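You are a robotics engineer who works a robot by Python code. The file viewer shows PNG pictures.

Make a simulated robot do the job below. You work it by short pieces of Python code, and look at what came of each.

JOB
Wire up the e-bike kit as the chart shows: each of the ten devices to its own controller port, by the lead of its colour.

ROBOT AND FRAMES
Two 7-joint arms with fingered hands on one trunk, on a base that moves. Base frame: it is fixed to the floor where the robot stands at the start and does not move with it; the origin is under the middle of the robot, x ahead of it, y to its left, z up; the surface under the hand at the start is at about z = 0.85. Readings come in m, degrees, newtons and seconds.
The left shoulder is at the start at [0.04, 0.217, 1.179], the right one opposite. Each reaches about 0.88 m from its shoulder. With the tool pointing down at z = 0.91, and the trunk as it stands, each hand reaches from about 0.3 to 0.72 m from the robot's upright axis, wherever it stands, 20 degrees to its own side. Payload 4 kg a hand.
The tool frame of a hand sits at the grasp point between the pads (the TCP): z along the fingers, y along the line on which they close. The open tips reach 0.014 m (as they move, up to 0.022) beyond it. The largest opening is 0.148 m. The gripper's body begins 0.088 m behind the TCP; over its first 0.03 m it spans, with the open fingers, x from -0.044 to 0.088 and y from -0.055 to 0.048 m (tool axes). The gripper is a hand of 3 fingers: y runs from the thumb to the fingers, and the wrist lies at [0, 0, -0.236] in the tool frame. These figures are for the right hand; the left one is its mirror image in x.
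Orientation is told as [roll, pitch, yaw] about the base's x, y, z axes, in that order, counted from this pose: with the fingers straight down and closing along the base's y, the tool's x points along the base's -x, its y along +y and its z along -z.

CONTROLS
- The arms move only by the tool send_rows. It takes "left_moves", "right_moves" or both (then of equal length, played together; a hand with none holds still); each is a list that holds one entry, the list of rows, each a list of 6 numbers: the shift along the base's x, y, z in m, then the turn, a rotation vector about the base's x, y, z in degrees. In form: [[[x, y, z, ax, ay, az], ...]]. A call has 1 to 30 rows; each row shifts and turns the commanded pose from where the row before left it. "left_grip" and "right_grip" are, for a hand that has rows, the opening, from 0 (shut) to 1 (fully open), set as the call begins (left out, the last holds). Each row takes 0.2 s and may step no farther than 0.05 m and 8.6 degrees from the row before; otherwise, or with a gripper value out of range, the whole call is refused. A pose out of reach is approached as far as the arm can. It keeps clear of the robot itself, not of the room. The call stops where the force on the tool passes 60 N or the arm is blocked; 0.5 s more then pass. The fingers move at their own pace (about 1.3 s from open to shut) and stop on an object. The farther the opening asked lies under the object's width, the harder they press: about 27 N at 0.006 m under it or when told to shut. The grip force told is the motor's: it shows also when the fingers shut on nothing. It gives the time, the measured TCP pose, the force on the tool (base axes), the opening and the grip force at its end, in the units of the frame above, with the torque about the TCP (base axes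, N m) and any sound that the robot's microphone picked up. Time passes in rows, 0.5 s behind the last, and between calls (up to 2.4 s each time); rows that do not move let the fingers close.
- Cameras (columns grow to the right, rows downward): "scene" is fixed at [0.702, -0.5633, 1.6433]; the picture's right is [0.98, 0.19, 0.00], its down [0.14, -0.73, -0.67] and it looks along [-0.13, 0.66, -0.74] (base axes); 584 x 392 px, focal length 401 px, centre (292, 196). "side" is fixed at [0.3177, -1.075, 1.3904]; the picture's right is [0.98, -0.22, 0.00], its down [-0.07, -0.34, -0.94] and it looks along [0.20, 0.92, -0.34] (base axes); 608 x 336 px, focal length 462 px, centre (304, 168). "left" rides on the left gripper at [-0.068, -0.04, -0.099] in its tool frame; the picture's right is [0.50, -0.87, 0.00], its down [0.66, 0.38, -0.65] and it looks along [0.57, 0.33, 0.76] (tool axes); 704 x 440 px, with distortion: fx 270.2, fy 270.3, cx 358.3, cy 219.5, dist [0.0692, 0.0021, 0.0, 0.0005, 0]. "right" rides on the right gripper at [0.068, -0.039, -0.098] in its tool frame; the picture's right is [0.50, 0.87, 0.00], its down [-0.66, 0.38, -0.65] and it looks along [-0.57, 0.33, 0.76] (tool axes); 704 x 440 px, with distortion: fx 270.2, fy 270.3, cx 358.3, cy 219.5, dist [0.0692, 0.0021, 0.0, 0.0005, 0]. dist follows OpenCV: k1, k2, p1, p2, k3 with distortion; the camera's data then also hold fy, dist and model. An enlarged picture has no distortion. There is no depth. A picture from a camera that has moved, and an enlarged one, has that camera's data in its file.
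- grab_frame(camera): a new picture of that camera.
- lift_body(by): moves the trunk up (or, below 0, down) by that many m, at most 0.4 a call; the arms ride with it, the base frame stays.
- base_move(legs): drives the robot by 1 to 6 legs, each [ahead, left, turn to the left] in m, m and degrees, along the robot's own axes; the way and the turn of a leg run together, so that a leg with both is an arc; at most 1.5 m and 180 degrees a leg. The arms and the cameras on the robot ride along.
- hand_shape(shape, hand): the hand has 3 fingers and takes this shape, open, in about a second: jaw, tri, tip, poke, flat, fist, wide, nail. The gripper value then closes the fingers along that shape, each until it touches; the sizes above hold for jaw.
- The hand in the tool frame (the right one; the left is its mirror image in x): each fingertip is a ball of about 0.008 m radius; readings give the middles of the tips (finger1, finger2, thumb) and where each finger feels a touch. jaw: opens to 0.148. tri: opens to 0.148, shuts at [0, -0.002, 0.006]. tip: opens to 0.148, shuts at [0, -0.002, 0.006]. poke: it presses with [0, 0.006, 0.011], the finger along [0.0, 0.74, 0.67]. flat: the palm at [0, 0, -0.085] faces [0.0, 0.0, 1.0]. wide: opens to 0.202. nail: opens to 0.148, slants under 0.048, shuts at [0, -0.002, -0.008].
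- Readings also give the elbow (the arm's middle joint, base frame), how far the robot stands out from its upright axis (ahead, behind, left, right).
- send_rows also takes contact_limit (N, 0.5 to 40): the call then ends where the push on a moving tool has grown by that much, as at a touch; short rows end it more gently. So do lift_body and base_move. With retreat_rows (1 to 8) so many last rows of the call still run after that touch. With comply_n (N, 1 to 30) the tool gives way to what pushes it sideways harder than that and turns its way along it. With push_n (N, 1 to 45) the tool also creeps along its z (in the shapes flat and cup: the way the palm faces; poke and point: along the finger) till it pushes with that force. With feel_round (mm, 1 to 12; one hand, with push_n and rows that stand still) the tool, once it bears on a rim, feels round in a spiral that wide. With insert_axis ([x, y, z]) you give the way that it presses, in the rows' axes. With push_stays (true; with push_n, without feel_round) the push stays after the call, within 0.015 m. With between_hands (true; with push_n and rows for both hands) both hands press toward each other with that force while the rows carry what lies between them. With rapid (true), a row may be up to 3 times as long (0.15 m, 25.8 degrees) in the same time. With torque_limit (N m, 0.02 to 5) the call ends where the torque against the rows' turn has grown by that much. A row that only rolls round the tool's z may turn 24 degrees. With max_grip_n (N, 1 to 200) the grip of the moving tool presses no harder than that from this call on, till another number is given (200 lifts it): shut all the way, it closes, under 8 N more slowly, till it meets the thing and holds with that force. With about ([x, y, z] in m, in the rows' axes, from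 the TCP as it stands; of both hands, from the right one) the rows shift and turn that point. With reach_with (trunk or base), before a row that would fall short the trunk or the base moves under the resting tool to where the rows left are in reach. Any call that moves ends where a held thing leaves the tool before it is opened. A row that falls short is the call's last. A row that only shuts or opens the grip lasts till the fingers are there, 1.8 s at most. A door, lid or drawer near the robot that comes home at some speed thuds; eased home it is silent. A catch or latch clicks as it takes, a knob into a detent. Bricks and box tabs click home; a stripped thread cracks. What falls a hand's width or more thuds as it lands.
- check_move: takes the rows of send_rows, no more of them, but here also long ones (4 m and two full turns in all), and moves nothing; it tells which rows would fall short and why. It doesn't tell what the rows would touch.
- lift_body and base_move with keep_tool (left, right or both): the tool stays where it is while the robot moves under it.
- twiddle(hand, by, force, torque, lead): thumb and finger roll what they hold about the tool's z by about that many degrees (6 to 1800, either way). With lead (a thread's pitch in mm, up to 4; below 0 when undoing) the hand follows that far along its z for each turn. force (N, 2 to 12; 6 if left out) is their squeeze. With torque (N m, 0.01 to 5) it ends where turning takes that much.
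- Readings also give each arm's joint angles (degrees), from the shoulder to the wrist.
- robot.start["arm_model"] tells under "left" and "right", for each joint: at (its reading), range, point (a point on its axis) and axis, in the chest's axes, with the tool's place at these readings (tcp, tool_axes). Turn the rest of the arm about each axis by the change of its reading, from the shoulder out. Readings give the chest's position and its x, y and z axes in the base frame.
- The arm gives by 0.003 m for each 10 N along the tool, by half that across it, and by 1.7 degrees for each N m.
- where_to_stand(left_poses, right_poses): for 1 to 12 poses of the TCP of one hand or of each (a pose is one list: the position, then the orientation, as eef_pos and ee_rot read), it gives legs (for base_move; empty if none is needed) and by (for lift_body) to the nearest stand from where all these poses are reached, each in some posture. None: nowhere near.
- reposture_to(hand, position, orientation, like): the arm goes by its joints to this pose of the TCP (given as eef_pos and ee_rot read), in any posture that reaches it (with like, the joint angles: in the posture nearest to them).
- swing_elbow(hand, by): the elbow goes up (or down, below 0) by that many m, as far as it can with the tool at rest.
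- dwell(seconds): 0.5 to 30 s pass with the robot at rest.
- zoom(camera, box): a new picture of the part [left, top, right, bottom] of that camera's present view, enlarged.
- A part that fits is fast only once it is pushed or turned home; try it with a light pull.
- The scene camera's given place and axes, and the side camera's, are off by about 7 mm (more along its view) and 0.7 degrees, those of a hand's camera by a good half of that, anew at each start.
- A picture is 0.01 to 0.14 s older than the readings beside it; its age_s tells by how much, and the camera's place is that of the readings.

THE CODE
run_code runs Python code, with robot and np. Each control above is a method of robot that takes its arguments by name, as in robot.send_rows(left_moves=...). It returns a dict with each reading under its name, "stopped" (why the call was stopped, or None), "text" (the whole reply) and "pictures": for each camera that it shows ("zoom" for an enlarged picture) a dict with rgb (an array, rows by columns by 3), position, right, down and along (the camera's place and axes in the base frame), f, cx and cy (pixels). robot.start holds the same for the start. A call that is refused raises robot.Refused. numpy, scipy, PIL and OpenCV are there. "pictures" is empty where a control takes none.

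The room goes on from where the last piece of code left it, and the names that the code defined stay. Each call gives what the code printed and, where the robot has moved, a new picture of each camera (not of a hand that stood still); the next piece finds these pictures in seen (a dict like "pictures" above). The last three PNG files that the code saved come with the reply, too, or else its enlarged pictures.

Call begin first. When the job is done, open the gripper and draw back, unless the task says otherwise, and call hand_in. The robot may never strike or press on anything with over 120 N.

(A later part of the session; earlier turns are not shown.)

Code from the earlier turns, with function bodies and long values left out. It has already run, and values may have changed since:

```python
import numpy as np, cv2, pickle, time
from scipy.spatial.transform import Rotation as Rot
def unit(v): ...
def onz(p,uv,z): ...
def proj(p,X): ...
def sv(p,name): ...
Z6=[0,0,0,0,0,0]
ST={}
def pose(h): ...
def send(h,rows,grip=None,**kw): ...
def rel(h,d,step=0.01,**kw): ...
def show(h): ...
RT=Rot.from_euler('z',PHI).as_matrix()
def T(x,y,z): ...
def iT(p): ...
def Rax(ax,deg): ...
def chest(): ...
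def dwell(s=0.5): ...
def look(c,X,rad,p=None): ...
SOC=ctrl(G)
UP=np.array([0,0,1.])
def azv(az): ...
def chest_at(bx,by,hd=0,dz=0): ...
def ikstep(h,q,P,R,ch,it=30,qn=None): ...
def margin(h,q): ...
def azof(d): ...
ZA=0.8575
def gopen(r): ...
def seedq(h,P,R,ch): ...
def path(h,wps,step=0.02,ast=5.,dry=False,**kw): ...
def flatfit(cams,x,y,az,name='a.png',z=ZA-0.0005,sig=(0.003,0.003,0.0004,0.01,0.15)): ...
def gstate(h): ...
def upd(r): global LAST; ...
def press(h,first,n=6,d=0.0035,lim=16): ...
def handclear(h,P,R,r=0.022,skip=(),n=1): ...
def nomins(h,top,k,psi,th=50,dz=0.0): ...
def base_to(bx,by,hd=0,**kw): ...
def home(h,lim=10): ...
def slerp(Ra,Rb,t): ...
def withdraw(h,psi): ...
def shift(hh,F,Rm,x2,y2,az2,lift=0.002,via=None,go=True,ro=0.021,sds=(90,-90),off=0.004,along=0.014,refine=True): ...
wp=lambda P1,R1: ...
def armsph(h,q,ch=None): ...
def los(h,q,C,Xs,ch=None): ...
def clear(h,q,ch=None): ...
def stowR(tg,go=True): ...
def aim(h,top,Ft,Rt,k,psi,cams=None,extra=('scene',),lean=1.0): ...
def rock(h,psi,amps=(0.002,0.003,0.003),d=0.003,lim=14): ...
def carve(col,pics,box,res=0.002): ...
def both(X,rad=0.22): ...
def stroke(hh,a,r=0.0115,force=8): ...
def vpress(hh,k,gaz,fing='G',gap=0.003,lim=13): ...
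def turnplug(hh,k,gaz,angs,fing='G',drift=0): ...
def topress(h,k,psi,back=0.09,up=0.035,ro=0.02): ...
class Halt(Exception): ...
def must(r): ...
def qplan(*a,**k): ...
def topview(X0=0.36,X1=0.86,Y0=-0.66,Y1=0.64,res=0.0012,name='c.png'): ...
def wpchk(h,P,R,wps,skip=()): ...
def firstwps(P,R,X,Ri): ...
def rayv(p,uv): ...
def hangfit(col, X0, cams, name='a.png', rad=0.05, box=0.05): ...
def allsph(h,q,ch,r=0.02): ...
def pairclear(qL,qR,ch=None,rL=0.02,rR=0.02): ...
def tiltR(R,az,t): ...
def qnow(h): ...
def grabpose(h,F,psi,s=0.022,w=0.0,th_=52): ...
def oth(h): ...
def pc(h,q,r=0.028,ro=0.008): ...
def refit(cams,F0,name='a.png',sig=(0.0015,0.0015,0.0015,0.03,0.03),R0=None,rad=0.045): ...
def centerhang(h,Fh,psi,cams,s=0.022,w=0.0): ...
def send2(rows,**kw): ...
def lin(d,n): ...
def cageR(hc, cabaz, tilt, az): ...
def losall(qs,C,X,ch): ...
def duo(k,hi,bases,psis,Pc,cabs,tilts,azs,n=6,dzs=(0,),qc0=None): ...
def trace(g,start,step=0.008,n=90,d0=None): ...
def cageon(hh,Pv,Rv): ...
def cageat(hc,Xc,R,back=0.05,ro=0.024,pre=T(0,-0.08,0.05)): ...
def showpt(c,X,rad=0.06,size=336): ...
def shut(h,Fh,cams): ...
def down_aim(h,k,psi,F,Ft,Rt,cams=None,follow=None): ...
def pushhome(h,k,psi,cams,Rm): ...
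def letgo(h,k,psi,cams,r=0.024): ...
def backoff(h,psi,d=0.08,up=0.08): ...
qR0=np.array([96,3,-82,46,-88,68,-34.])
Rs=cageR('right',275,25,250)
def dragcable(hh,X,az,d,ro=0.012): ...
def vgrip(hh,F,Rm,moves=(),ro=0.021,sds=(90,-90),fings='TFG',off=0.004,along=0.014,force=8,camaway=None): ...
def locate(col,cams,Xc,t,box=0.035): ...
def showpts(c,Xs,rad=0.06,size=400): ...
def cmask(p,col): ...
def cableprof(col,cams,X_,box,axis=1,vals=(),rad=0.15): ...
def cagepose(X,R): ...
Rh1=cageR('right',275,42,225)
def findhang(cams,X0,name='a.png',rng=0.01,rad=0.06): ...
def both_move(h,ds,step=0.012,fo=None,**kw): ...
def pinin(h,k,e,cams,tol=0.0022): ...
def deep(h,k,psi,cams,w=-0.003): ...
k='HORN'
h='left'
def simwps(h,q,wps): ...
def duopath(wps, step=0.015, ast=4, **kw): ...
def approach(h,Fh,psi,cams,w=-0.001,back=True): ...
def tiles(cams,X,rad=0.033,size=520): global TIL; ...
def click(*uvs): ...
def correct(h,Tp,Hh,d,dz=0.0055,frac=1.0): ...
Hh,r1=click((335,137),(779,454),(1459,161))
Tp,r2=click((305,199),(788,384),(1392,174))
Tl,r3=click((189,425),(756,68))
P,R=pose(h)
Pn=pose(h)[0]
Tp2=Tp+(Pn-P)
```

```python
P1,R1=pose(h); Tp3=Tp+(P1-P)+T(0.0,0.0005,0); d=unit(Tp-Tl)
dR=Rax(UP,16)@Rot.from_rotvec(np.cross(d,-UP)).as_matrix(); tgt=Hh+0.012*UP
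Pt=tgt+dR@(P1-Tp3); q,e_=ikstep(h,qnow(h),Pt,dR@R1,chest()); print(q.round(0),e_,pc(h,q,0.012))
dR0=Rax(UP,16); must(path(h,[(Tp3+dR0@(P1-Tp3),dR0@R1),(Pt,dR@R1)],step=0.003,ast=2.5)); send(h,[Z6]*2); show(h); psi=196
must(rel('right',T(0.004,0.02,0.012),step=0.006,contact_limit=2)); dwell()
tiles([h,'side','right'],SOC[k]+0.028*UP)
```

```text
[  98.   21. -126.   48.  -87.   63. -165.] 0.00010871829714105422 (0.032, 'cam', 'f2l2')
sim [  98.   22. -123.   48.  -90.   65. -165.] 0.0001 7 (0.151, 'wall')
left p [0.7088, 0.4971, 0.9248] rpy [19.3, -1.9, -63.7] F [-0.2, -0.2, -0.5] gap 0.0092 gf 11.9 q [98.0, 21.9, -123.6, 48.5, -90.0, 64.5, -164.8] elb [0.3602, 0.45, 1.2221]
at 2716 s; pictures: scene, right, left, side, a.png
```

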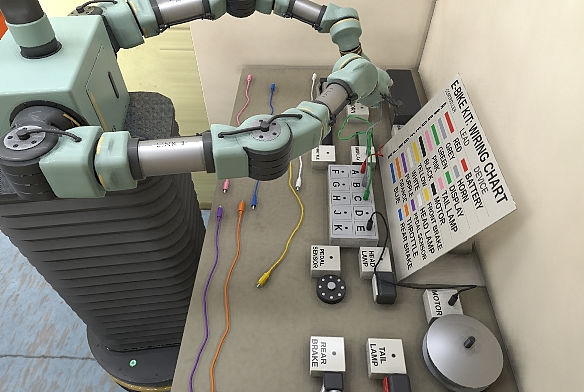

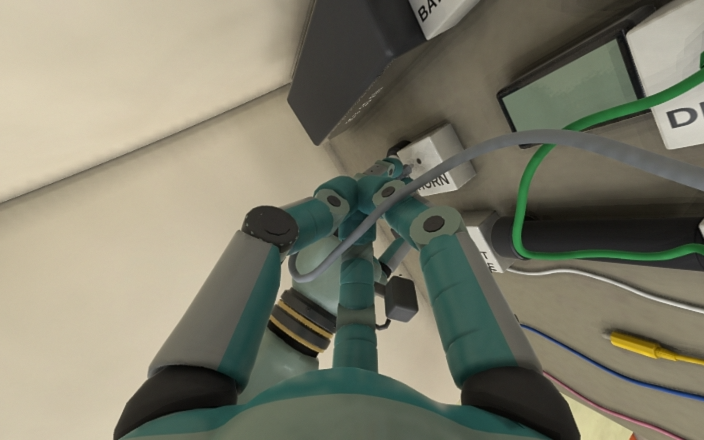

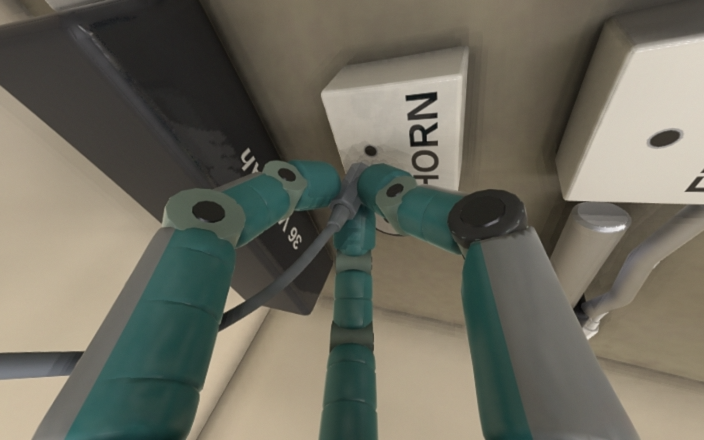

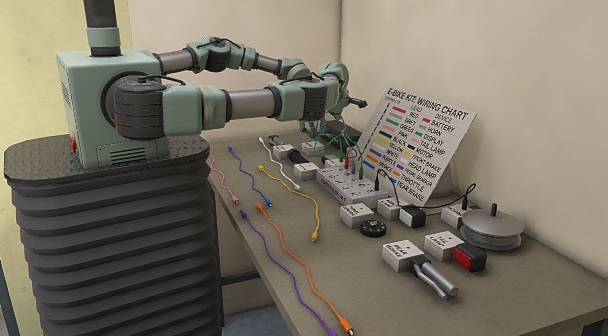

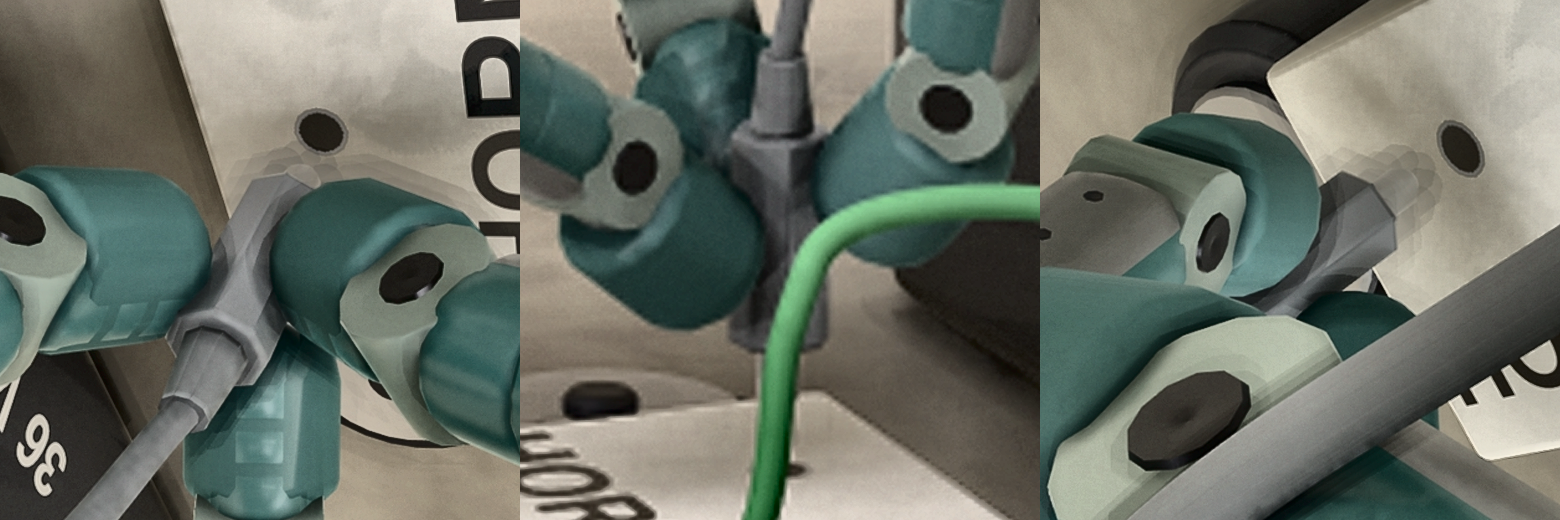

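```python
Hh,r1=click((321,131),(779,469),(1461,149)); Tp,r2=click((299,185),(777,393),(1399,188)); Tl,r3=click((183,413),(782,60))
print(iT(Tp-Hh)*1000,r2,iT(Tl-Hh)*1000,r3,iT(unit(Tp-Tl)))
e=Hh-Tp+0.0027*UP
if np.hypot(e[0],e[1])<0.003:
    send(h,lin(e+0.003*UP,2)+[Z6]+lin(-0.0075*UP,3)+[Z6]); print(iT(np.array(ST[h+'_force'])))
    tiles([h,'side','right'],SOC[k]+0.02*UP)
```

```text
[0.4718 2.0231 9.6576] [0.5 0.1 0.5] [ 0.1462  0.6884 53.907 ] [0.1 0.1] [ 0.0074  0.0301 -0.9995]
[-0.1842  0.739   3.2   ]
at 2721 s; pictures: scene, left, side, a.png
```

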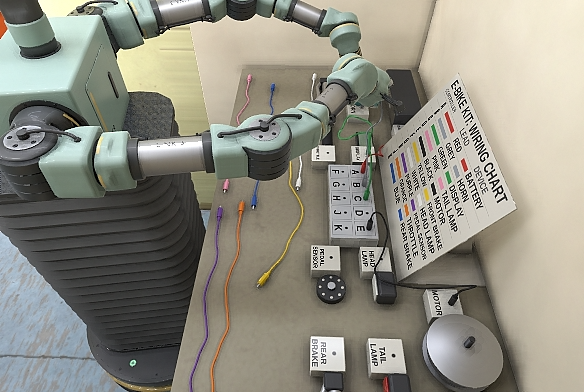

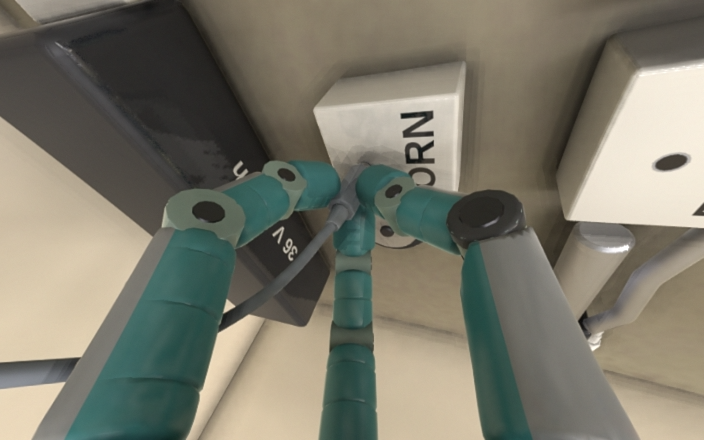

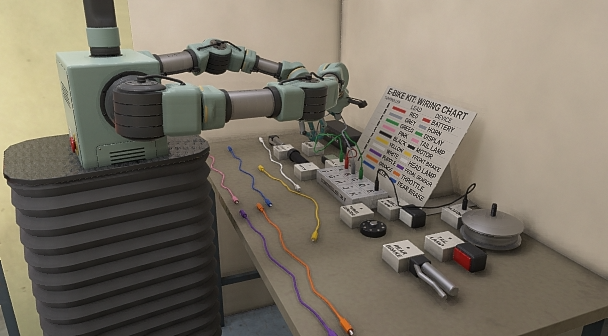

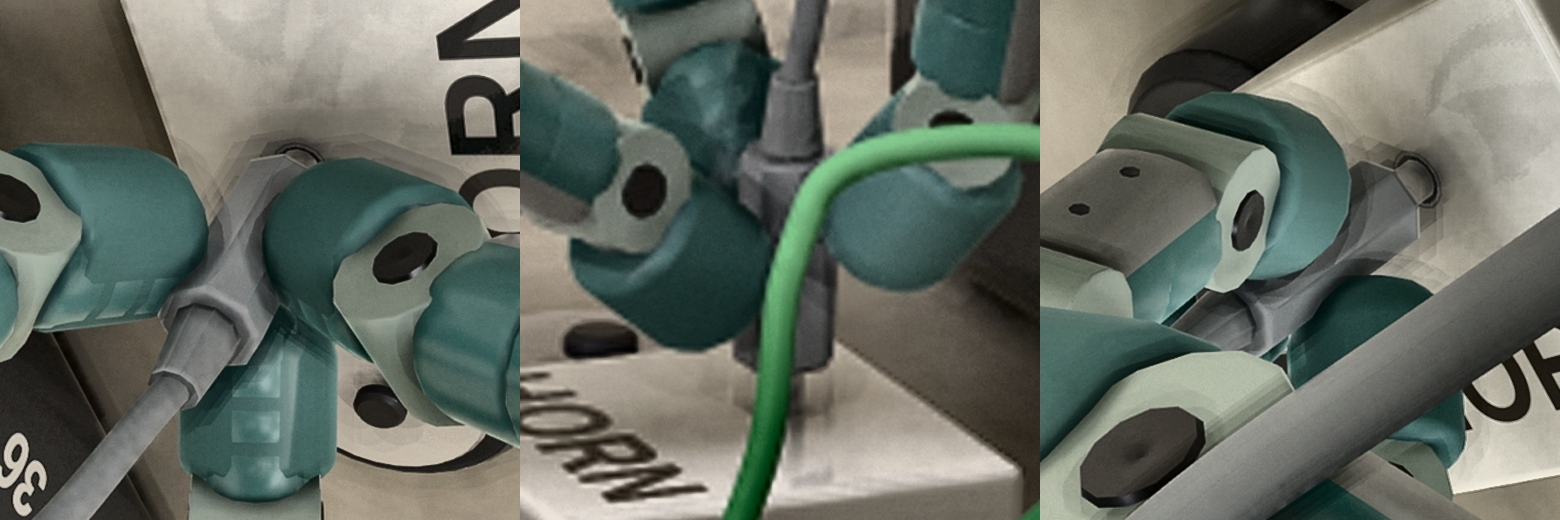

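```python
send(h,[Z6],max_grip_n=16,grip=gopen(0.008))
res=press(h,T(-0.0005,0.0005,0),n=5,lim=15); print(res)
if res=='snap':
    home(h); letgo(h,k,psi,[h,'right'])
else: tiles([h,'side','right'],SOC[k]+0.02*UP)
```

```text
2723.9 [0.7787 0.3762 0.9134] F [-1.3  0.3  6.1] gf 15.6 [[-0.009, 0.0055, 0.005], [0.004, 0.0033, 0.005], [-0.001, -0.0063, 0.007]]
2724.6 [0.7799 0.3757 0.9128] F [-2.4  0.5  7.8] gf 16.3 [[-0.0083, 0.0066, 0.0045], [0.0045, 0.0031, 0.0045], [0.0, -0.0057, 0.0065]]
2725.7 [0.7794 0.3755 0.9109] F [-2.1  1.8 12.5] gf 15.8 [[-0.0067, 0.0061, 0.0045], [0.0048, 0.0035, 0.0046], [-0.0009, -0.0053, 0.0068]]
  >> heard: snap
2726.4 [0.7798 0.3745 0.9066] F [-1.   1.1 13.3] gf 16.2 [[-0.0066, 0.0064, 0.0046], [0.0043, 0.0028, 0.005], [-0.001, -0.0063, 0.0066]]
snap
home [0.7801 0.3746 0.9063] [-3.5  1.9 16.1] True
unloaded [-0.5  2.3  5.9]
[-0.7  0.8  0.2] None
HORN face-hole mm [-0.2  0.2 -1.1] d [ 0.01  -0.032 -0.999] 53 [57, 40]
at 2735 s; pictures: scene, left, side, a.png
```

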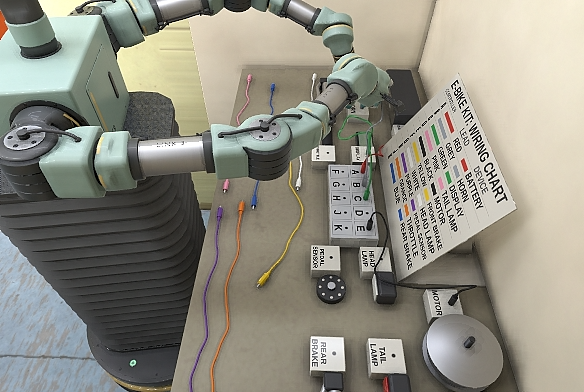

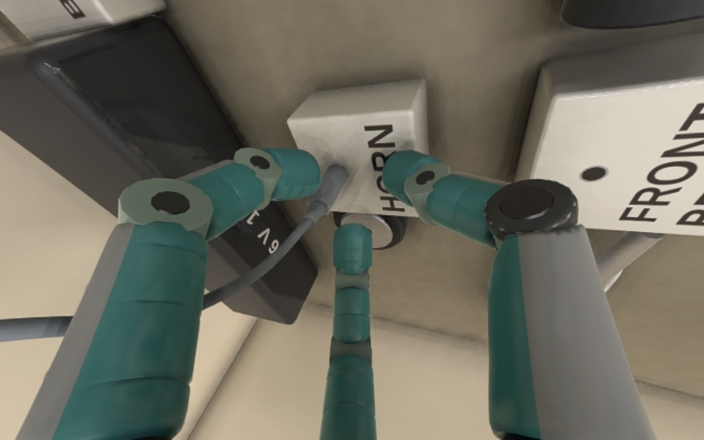

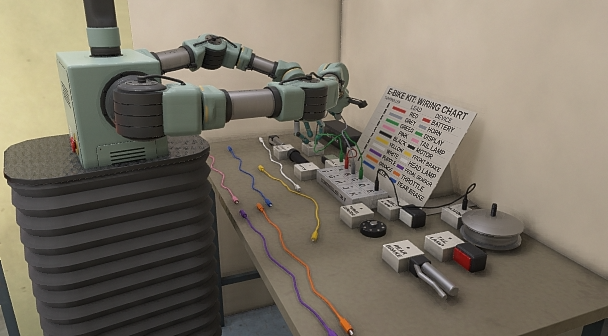

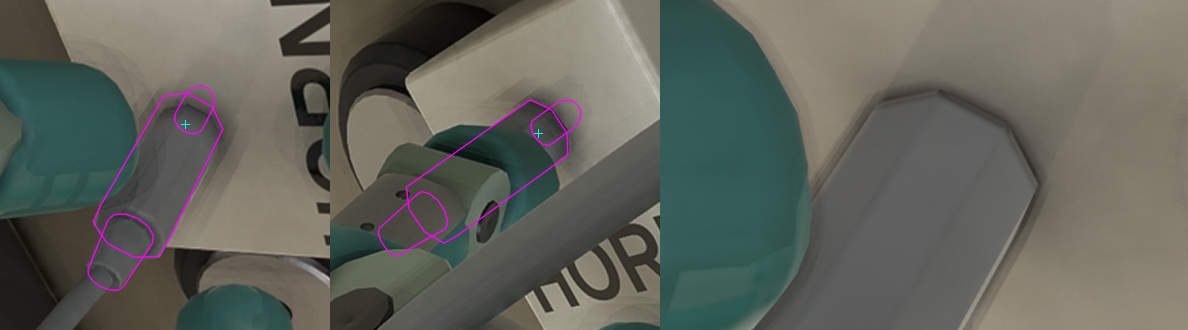

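```python
P,R=pose(h)
must(path(h,[(P+T(-0.05,0.008,0.03),R)],step=0.006,contact_limit=2))
must(path(h,[(T(0.66,0.35,1.06),R)],step=0.015,contact_limit=3)); show(h)
P,R=pose('right'); print(handclear('right',P,R,0.07),pc('right',qnow('right'),0.07,0.024))
send('right',[Z6]*6,grip=gopen(0.07)); dwell(1.5)
sv(np.hstack([showpt('side',T(0.77,0.22,0.99),0.2),showpt('left',T(0.78,0.27,1.0),0.14)]),'b.png')
```

```text
sim [ 106.   33. -125.   74. -100.   63. -149.] 0.0001 20 (0.106, 'wall')
sim [ 121.   37. -125.   90. -101.   75. -145.] 0.0001 20 (0.09, 'wall')
left p [0.5972, 0.451, 1.0594] rpy [19.3, -1.9, -63.7] F [-0.3, 0.5, -0.5] gap 0.0334 gf 0.1 q [123.6, 36.4, -127.8, 91.1, -98.7, 72.5, -144.0] elb [0.2578, 0.5048, 1.3475]
(0.0518, 'f1k1', 'plugDISP') (0.052, 'f2k1', 'f2k1')
at 2750 s; pictures: scene, right, left, side, b.png
```

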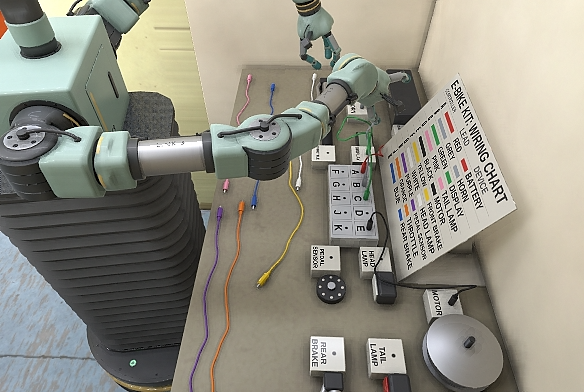

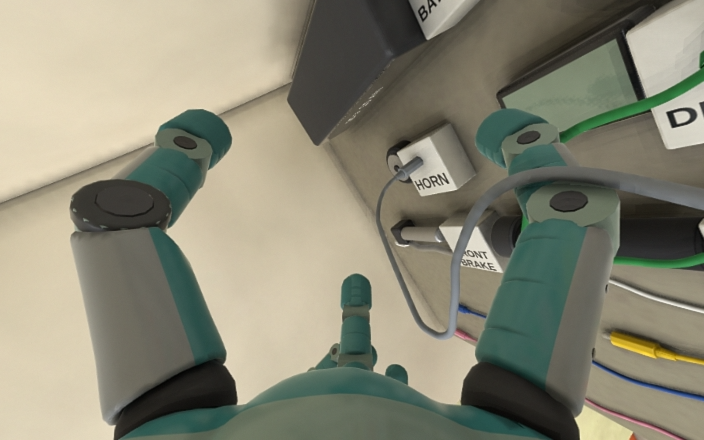

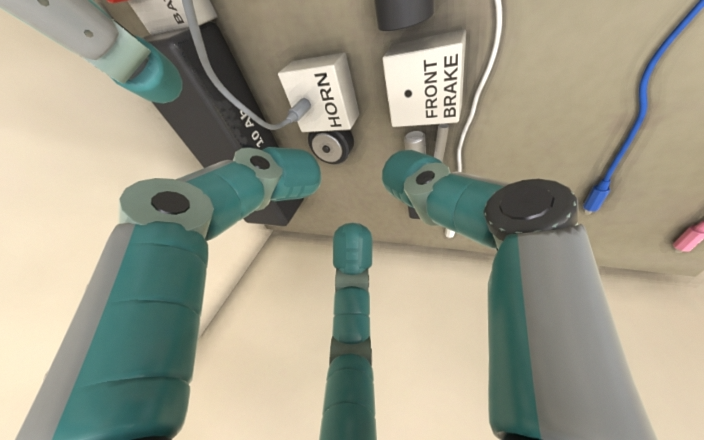

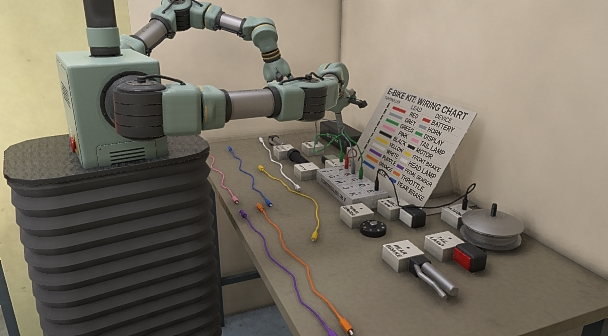

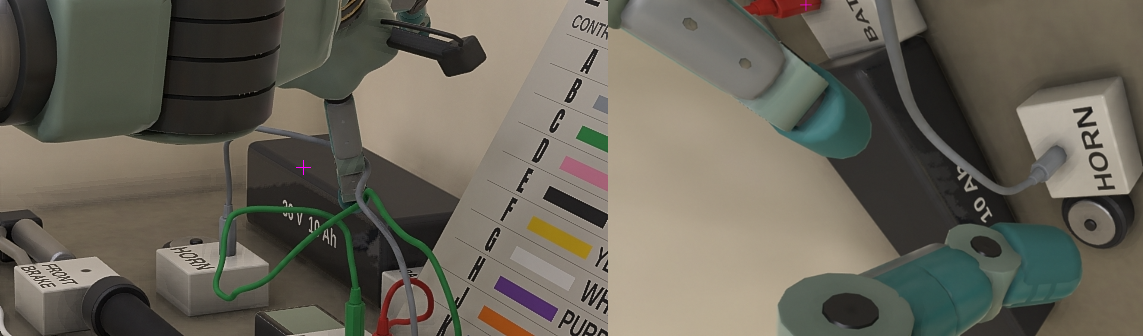

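```python
P,R=pose('right')
must(rel('right',-0.07*R[:,2]+0.02*UP,step=0.005,contact_limit=1.8))
must(rel('right',-0.05*R[:,2]+0.04*UP,step=0.008,contact_limit=2.0)); dwell(2.0)
sv(np.hstack([showpt('side',T(0.75,0.2,0.95),0.22),showpt('left',T(0.75,0.25,0.95),0.14)]),'b.png')
```

```text
at 2760 s; pictures: scene, right, side, b.png
```

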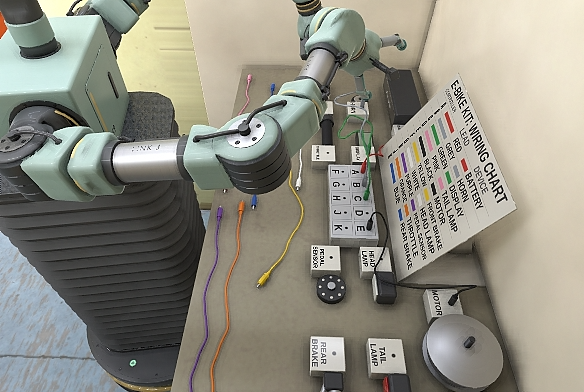

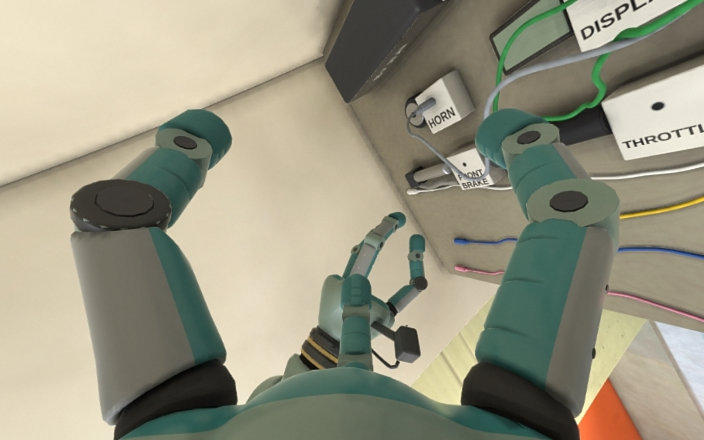

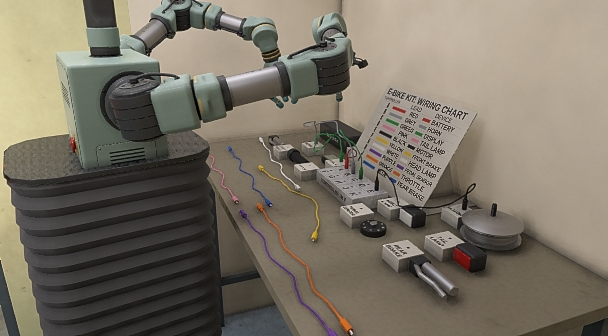

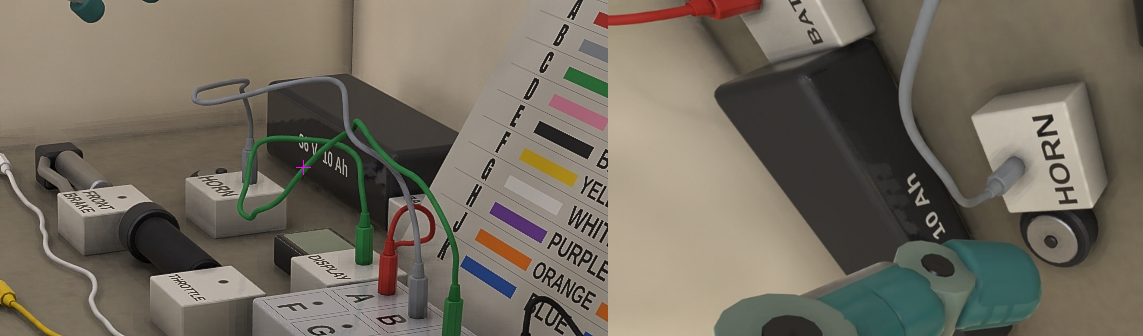

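```python
send('right',[Z6],grip=gopen(0.024))
must(path('right',[(T(0.64,-0.02,1.17),slerp(pose('right')[1],Rs,0.5)),(T(0.56,-0.25,1.15),Rs)],step=0.03))
def steep(k,hi,b,psi,th_=68):
    ch=chest_at(*b); X,Ri=nomins(hi,'T',k,psi,52); q=seedq(hi,X,Ri,ch)
    if q is None: return None
    X2,R2=nomins(hi,'T',k,psi,th_); q2,e_=ikstep(hi,q,X2,R2,ch); return q2.astype(int).tolist(),round(margin(hi,q2)),clear(hi,q2,ch)
print('FRONT'); o=duo('FRONT','left',[(0.1,by,hd) for by in (-0.12,-0.06,0.0) for hd in (0,10,20)],(180,195),T(0.685,0.25,1.05),(285,),(50,),(235,255),n=6,qc0=qR0)
for t in o[:1]+[t for t in o if t[3]==195][:3]: print(t[1],t[3],steep('FRONT','left',t[1],t[3]))
print('F'); o=duo('F','left',[(0.1,by,hd) for by in (-0.12,-0.06) for hd in (0,10)],(165,180),T(0.69,0.12,1.22),(275,),(42,),(225,),n=4,qc0=qR0)
```

```text
sim [120.  73. -92. 112. -97. 105.  14.] 0.0 31 (0.298, 'table')
FRONT
51.7 (0.1, -0.12, 20) 0 195 (285, 50, 255) [93, 39, -112, 81, -128, 48, -139] [91, 5, -89, 63, -105, 48, 52] (0.154, 'wall') (0.194, 'cableA') (0.076, 'arm', 'f2k2') (0.015, 'rarm') (0.0007, 'Ttip', 'FRONT')
51.7 (0.1, -0.06, 20) 0 195 (285, 50, 255) [95, 35, -115, 88, -136, 53, -126] [92, 15, -89, 77, -108, 48, 57] (0.109, 'wall') (0.194, 'cableA') (0.076, 'arm', 'f2k2') (0.021, 'rarm') (0.0007, 'Ttip', 'FRONT')
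51.7 (0.1, 0.0, 20) 0 180 (285, 50, 235) [95, 35, -115, 91, -131, 46, -136] [97, 22, -97, 96, -138, 57, 79] (0.052, 'wall') (0.224, 'cableA') (0.09, 'f2base', 'f2k1') (0.02, 'lf2k1') (0.0007, 'Ttip', 'FRONT')
50.6 (0.1, -0.06, 10) 0 180 (285, 50, 255) [95, 54, -115, 95, -129, 45, -144] [90, 0, -87, 63, -100, 50, 43] (0.073, 'wall') (0.194, 'cableA') (0.094, 'f2base', 'f2tip') (0.02, 'lf2k1') (0.0007, 'Ttip', 'FRONT')
48.9 (0.1, 0.0, 20) 0 195 (285, 50, 255) [97, 30, -118, 93, -141, 58, -116] [91, 25, -88, 87, -110, 49, 58] (0.073, 'wall') (0.194, 'cableA') (0.076, 'arm', 'f2k2') (0.023, 'lTk1') (0.0007, 'Ttip', 'FRONT')
47.9 (0.1, -0.06, 10) 0 195 (285, 50, 255) [97, 50, -118, 98, -142, 56, -121] [90, 0, -87, 63, -100, 50, 43] (0.087, 'wall') (0.194, 'cableA') (0.076, 'arm', 'f2k2') (0.023, 'lTk1') (0.0007, 'Ttip', 'FRONT')
(0.1, -0.12, 20) 195 ([97, 30, -118, 62, -98, 60, -167], 4, (0.183, 'FRONT'))
(0.1, -0.12, 20) 195 ([97, 30, -118, 62, -98, 60, -167], 4, (0.183, 'FRONT'))
(0.1, -0.06, 20) 195 ([99, 27, -120, 71, -103, 59, -154], 18, (0.145, 'wall'))
(0.1, -0.12, 20) 195 ([97, 30, -118, 62, -98, 60, -167], 4, (0.183, 'FRONT'))
F
50.1 (0.1, -0.12, 10) 0 165 (275, 42, 225) [85, 34, -98, 97, -141, 61, -144] [117, 1, -94, 67, -106, 72, 55] (0.16, 'THR') (0.322, 'table') (0.093, 'arm', 'f1k1') (0.017, 'lf2k1') (0.0011, 'Ttip', 'ctrl')
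48.2 (0.1, -0.12, 10) 0 180 (275, 42, 225) [101, 24, -123, 99, -142, 56, -107] [117, 1, -94, 67, -106, 72, 55] (0.166, 'THR') (0.322, 'table') (0.088, 'arm', 'f1k2') (0.019, 'lf2k1') (0.0011, 'Ttip', 'ctrl')
48.2 (0.1, -0.06, 10) 0 180 (275, 42, 225) [102, 15, -123, 98, -142, 60, -102] [117, 11, -93, 79, -108, 73, 57] (0.166, 'THR') (0.324, 'table') (0.088, 'arm', 'f1k2') (0.019, 'lf2k1') (0.0011, 'Ttip', 'ctrl')
47.6 (0.1, -0.06, 10) 0 165 (275, 42, 225) [103, 19, -126, 97, -136, 44, -113] [117, 11, -93, 79, -108, 73, 57] (0.16, 'THR') (0.324, 'table') (0.093, 'arm', 'f1k1') (0.017, 'lf2k1') (0.0011, 'Ttip', 'ctrl')
at 2768 s; pictures: scene, right, side
```

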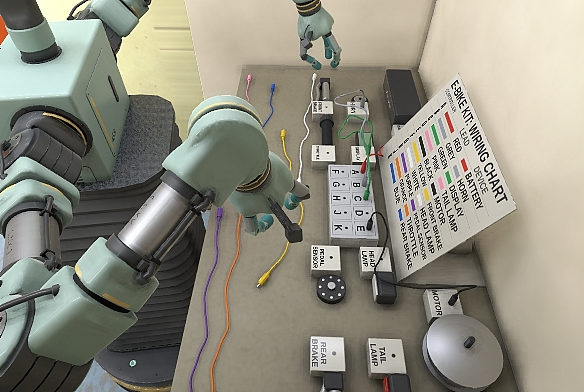

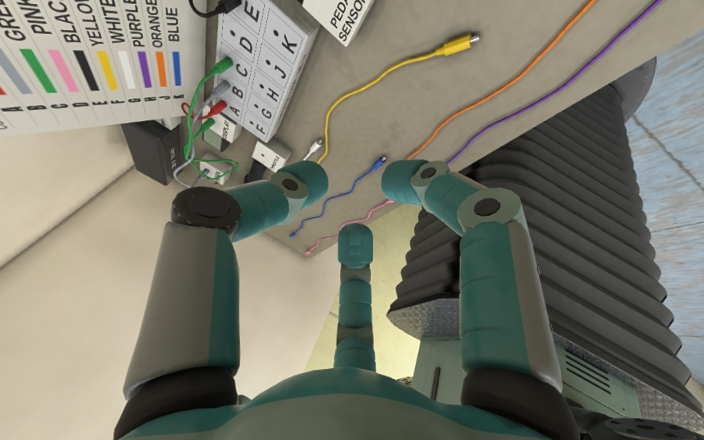

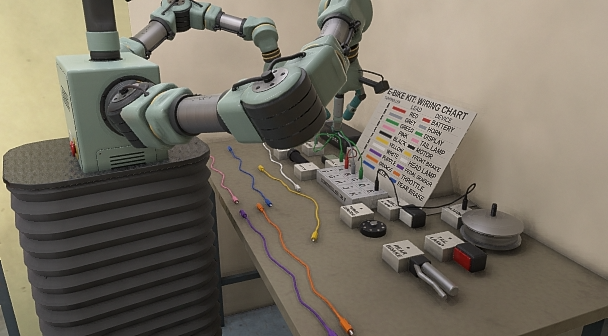

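```python
r=base_to(0.097,-0.07,12); assert not r['stopped']
def plugpos(col,X0,cams=('scene',),rad=0.07):
    p=look(cams[0],X0,rad); m=cmask(p,col).astype(np.uint8); dt=cv2.distanceTransform(m,cv2.DIST_L2,3); ys,xs=np.nonzero(dt>0.62*dt.max())
    W=np.array([onz(p,(x,y),ZA) for x,y in list(zip(xs,ys))[::4]]); c=W.mean(0); u=np.linalg.svd(W-c)[2][0]; return c,u
def findflat(col,x,y,az,cams):
    c,u=plugpos(col,T(x,y,ZA),cams); u=u*np.sign(u@azv(az)); f=iT(c+0.015*u); print('guess',f.round(3),round(azof(u)))
    return flatfit(cams,f[0],f[1],azof(u))
def liftlead(hl,col,F,Rm,tgt,azf,La,cams,sds=(90,-90)):
    C0=F-0.014*Rm[:,0]; vgrip(hl,F,Rm,moves=[tgt-C0],camaway=azv(azf),sds=sds)
    P,R=pose(hl); R2=Rax(UP,(azf-azof(Rm[:,0])+180)%360-180)@R
    must(path(hl,[(P+0.04*UP,R),(tgt,R2)],step=0.012,contact_limit=3)); dwell(1.5); gstate(hl)
    return spot(hl,col,azf,La,cams)
def spot(hl,col,azf,La,cams):
    P=pose(hl)[0]; d=-azv(azf); x=iT(P); Xm=P+0.15*d-0.06*UP; xm=iT(Xm)
    pics=[look(c,Xm,0.2) for c in cams]
    g=carve(col,pics,[(xm[0]-0.13,xm[0]+0.13),(xm[1]-0.19,xm[1]+0.19),(0.85,x[2]+0.03)],0.0015)
    st=iT(P+0.05*d-0.012*UP); pts,s=trace(g,st,d0=unit(iT(d)-0.4*UP),n=40); s0=0.014+np.linalg.norm(pts[0]-(x-0.006*UP))
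    for p_,s_ in list(zip(pts,s))[::4]: print(round(s_+s0,3),p_.round(3))
    i=int(np.argmin(np.abs(s+s0-La))); Xc=T(*pts[i]); t=unit(T(*(pts[min(i+2,len(pts)-1)]-pts[i-2]))); print('spot',iT(Xc),'La',round(s[i]+s0,3),'t',iT(t).round(2),round(azof(t)))
    sv(np.hstack([showpts(c,[Xc],0.12,330) for c in cams]),'a.png'); return Xc,t
F,Rm=findflat('yellow',0.535,0.28,90,['scene','side'])
Xc,t=liftlead('left','yellow',F,Rm,T(0.535,0.27,1.0),90,0.22,['side','right'])
```

```text
base [ 0.0968 -0.0693 12.    ]
guess [0.543 0.288 0.858] 90
flat [0.5427 0.2867 0.8574] 89.7 158 [84, 76]
('T', -90, (0.0439, 'Tk2', 'throttle')) [  84.   44.  -96.   99. -125.   97.   13.] (0.113, 'wall') (0.283, 'arm', 'arm')
sim [  88.   45.  -97.  100. -123.   98.   13.] 0.0 41 (0.113, 'wall')
refine [-0.2  0.4  0. ] [112]
STOPPED: stopped in row 9 (left hand): the force on the tool changed by as much as was asked; the commanded pose now lies on the row's line, as far along as the tool got
-0.0019269599886433397 [None, [0.0179, 0.0089, 0.0154], None]
2783.6 gf 7.6 gap 0.0173 [[-0.0102, 0.0073, 0.0041], [0.0128, 0.0081, 0.0053], [-0.0001, -0.0153, 0.0063]] [[-0.0086, 0.0008, 0.0066], [0.0109, 0.0042, 0.0062], [-0.0012, -0.0108, 0.007]]
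2784.7 gf 5.6 gap 0.0179 [[-0.0119, 0.0068, 0.0044], [0.0128, 0.0081, 0.0053], [-0.0001, -0.0153, 0.0063]] [[-0.0107, 0.0004, 0.0066], [0.0104, 0.0043, 0.0065], [-0.0005, -0.0107, 0.0072]]
sim [ 101.   45.  -97.  101. -117.  109.    8.] 0.0 41 (0.113, 'wall')
2791.9 gf 5.9 gap 0.0179 [[-0.0119, 0.0068, 0.0044], [0.0128, 0.0081, 0.0053], [-0.0001, -0.0153, 0.0063]] [[-0.0113, 0.0011, 0.0058], [0.0101, 0.004, 0.0062], [-0.0008, -0.0101, 0.0065]]
0.255 [0.538 0.063 0.868]
0.287 [0.543 0.032 0.862]
spot [0.5378 0.0625 0.8684] La 0.255 t [-0.11  0.99  0.09] 96
at 2793 s; pictures: scene, right, left, side, b.png, a.png
```

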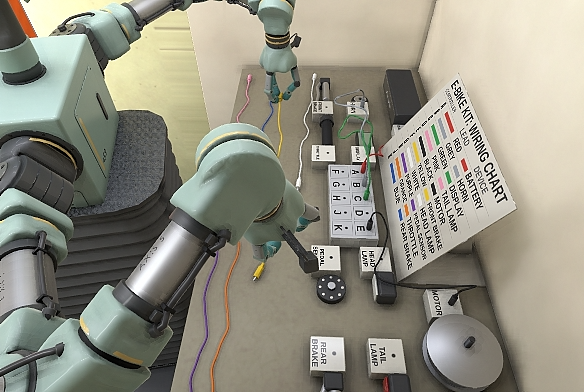

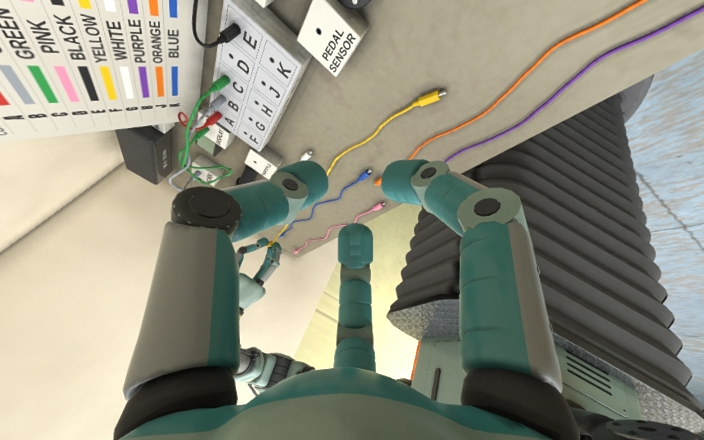

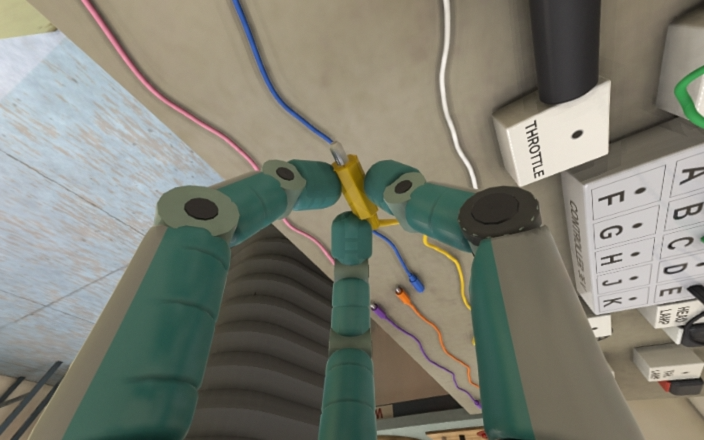

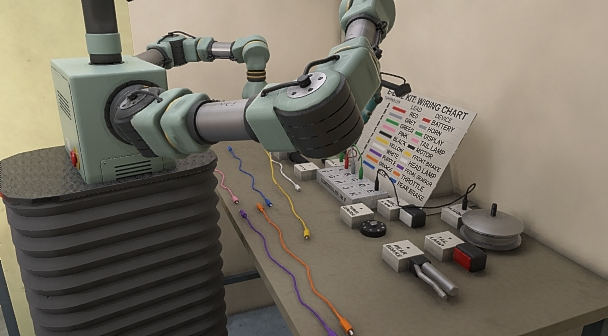

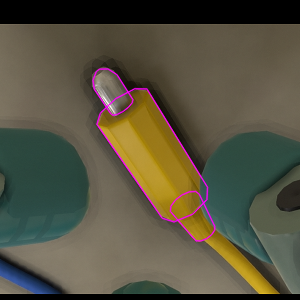

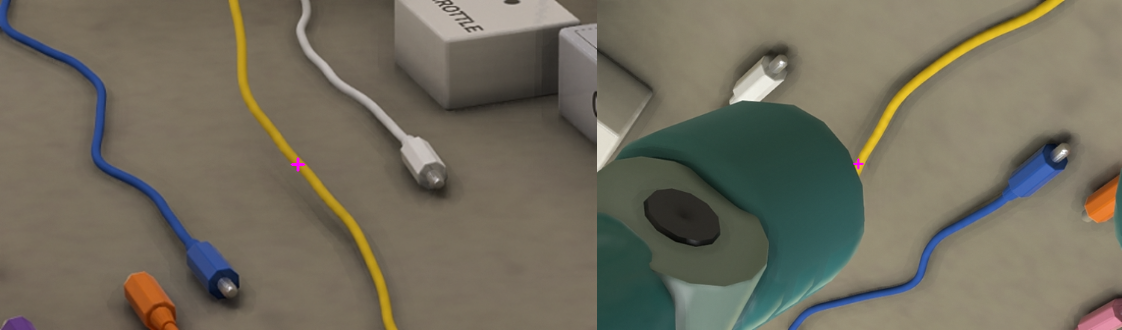

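```python
must(rel('left',T(0,0.015,0.04),step=0.01)); dwell(1.5)
Xc,t=spot('left','yellow',90,0.22,['scene','side'])
```

```text
0.143 [0.537 0.193 0.941]
0.175 [0.531 0.164 0.931]
spot [0.5247 0.146  0.9171] La 0.199 t [-0.26 -0.79 -0.56] -108
at 2796 s; pictures: scene, left, side, a.png
```

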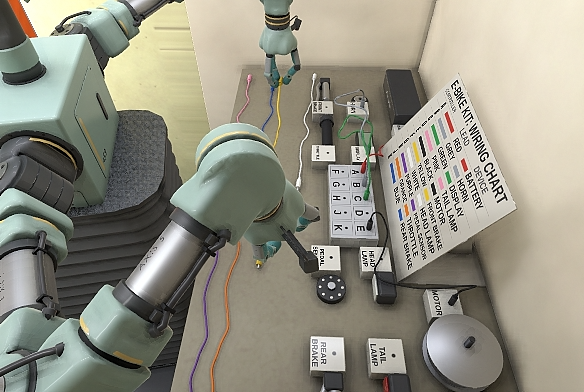

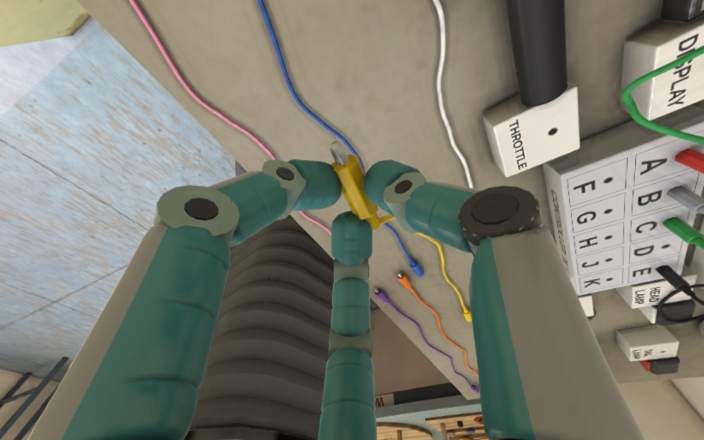

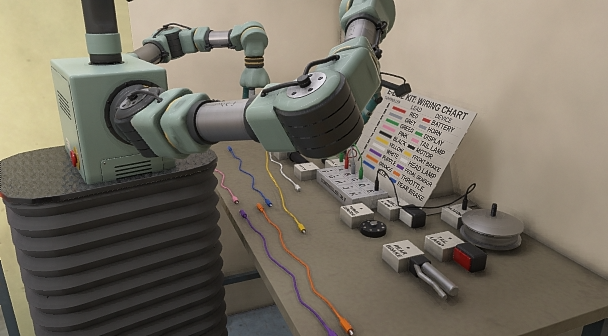

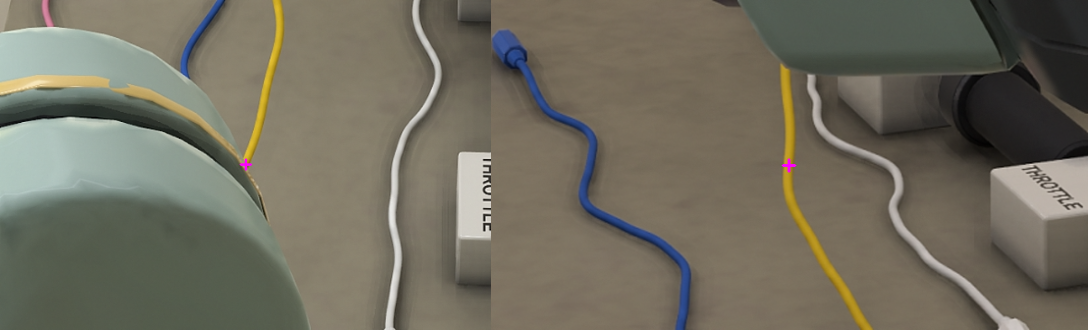

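```python
def cagelead(hc,Xc,ca,tilt,az=None):
    R=cageR(hc,ca,tilt,ca if az is None else az); P=cagepose(Xc,R); q,e_=ikstep(hc,qnow(hc),P,R,chest()); print(q.round(0),round(e_,4),pc(hc,q,0.026,0.014),clear(hc,q),handclear(hc,P,R,0.026))
    assert e_<0.002 and pc(hc,q,0.026,0.014)[0]>0.03 and handclear(hc,P,R,0.026)[0]>0.002
    send(hc,[Z6],grip=gopen(0.026))
    must(path(hc,[(P-0.13*R[:,2],R),(P-0.04*R[:,2],R)],step=0.02))
    cageon(hc,P,R); dwell()
    sv(showpt(hc,pose(hc)[0],0.035,260),'a.png'); return R
Rcg=cagelead('right',Xc,264,28)
```

```text
[  87.   10.  -98.  101. -124.   66.   96.] 0.0 (0.094, 'f1k1', 'f2k2') (0.188, 'table') (0.0638, 'Tk1', 'THR')
sim [  90.   13.  -95.  106. -122.   69.   95.] 0.0 20 (0.218, 'PED')
at [ 1.2  1.9 -0.6]
2808.8 gf 4.4 gap 0.0 [[0.0064, 0.0047, 0.0066], [-0.005, 0.0037, 0.0066], [0.0003, -0.0063, 0.0061]] None
at 2809 s; pictures: scene, right, side, a.png
```

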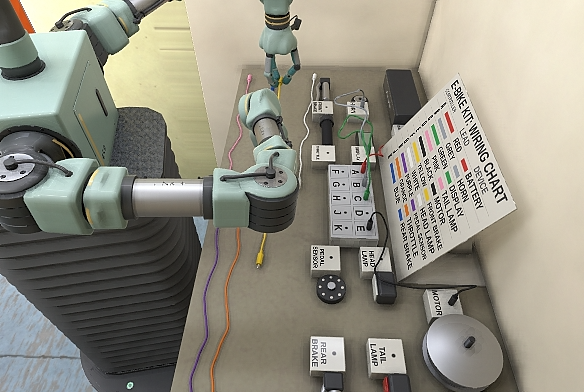

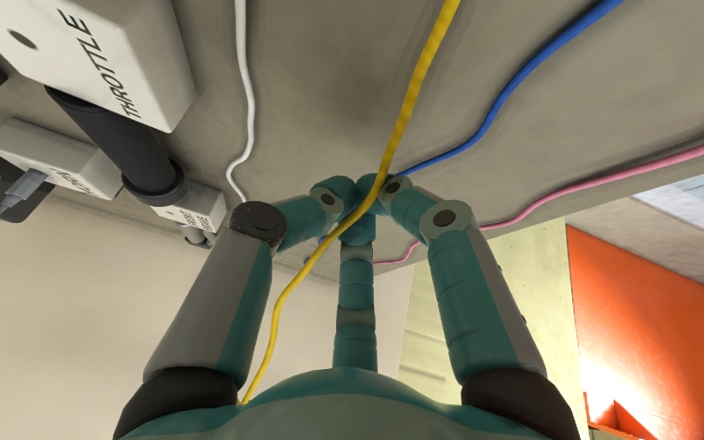

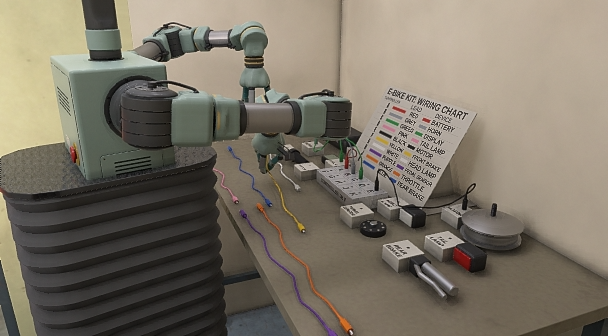

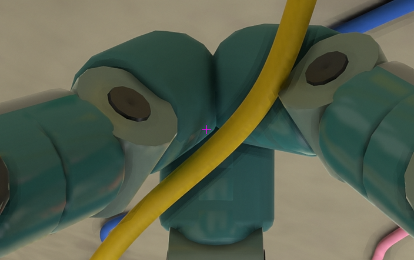

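```python
def dropplug(hl,X,away):
    P,R=pose(hl); must(path(hl,[(X,R)],step=0.012,contact_limit=2.5))
    send(hl,[Z6]*4,grip=gopen(0.028)); must(rel(hl,away,step=0.015,contact_limit=2.5))
def twoplugs(col,hc,cams,r=0.11):
    x=iT(pose(hc)[0]); Xm=T(x[0],x[1],x[2]-0.24); pics=[look(c,Xm,0.2) for c in cams]; ok=None
    g=np.stack(np.meshgrid(np.arange(x[0]-r,x[0]+r,0.003),np.arange(x[1]-r,x[1]+r,0.003),np.arange(max(0.87,x[2]-0.38),x[2]-0.08,0.003),indexing='ij'),-1).reshape(-1,3); W=g@RT.T; sc=np.full(len(W),9.)
    for p in pics:
        dt=cv2.distanceTransform(cmask(p,col).astype(np.uint8),cv2.DIST_L2,3); H_,W_=dt.shape; s_=np.linalg.norm(Xm-p['position'])/p['f']; v=np.zeros(len(W))
        for dz in (-0.008,0,0.008):
            uv=np.round(proj(p,W+dz*UP)).astype(int); ins=(uv[:,0]>=0)&(uv[:,0]<W_)&(uv[:,1]>=0)&(uv[:,1]<H_); v[ins]+=dt[uv[ins,1],uv[ins,0]]*s_/3
        sc=np.minimum(sc,v)
    out=[]
    for i in range(2):
        j=sc.argmax(); out.append(W[j]-0.015*UP); print('plug',iT(out[-1]),round(sc[j]*1000,1),'off',iT(out[-1]-pose(hc)[0])); sc[np.linalg.norm(W-W[j],axis=1)<0.04]=0
    sv(np.hstack([showpts(c,out,0.2,330) for c in cams]),'a.png'); return sorted(out,key=lambda X:X[2])
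dropplug('left',T(0.54,0.315,0.885),T(0.0,0.03,0.14))
must(path('right',[(T(0.54,0.13,1.06),Rcg),(T(0.56,0.11,1.17),slerp(Rcg,Rh1,0.5)),(T(0.59,0.10,1.28),Rh1)],step=0.012,contact_limit=2.5)); dwell(2.0)
Xlo,Xhi=twoplugs('yellow','right',['scene','side'])
```

```text
sim [  87.   48.  -98.   96. -122.   96.    7.] 0.0 42 (0.098, 'wall')
sim [ 125.   16.  -87.   97. -112.   85.   70.] 0.0 35 (0.279, 'table')
plug [0.6111 0.1465 1.1056] 5.2 off [ 0.022  0.046 -0.176]
plug [0.5931 0.0475 0.9616] 5.0 off [ 0.004 -0.053 -0.32 ]
at 2844 s; pictures: scene, right, left, side, a.png
```

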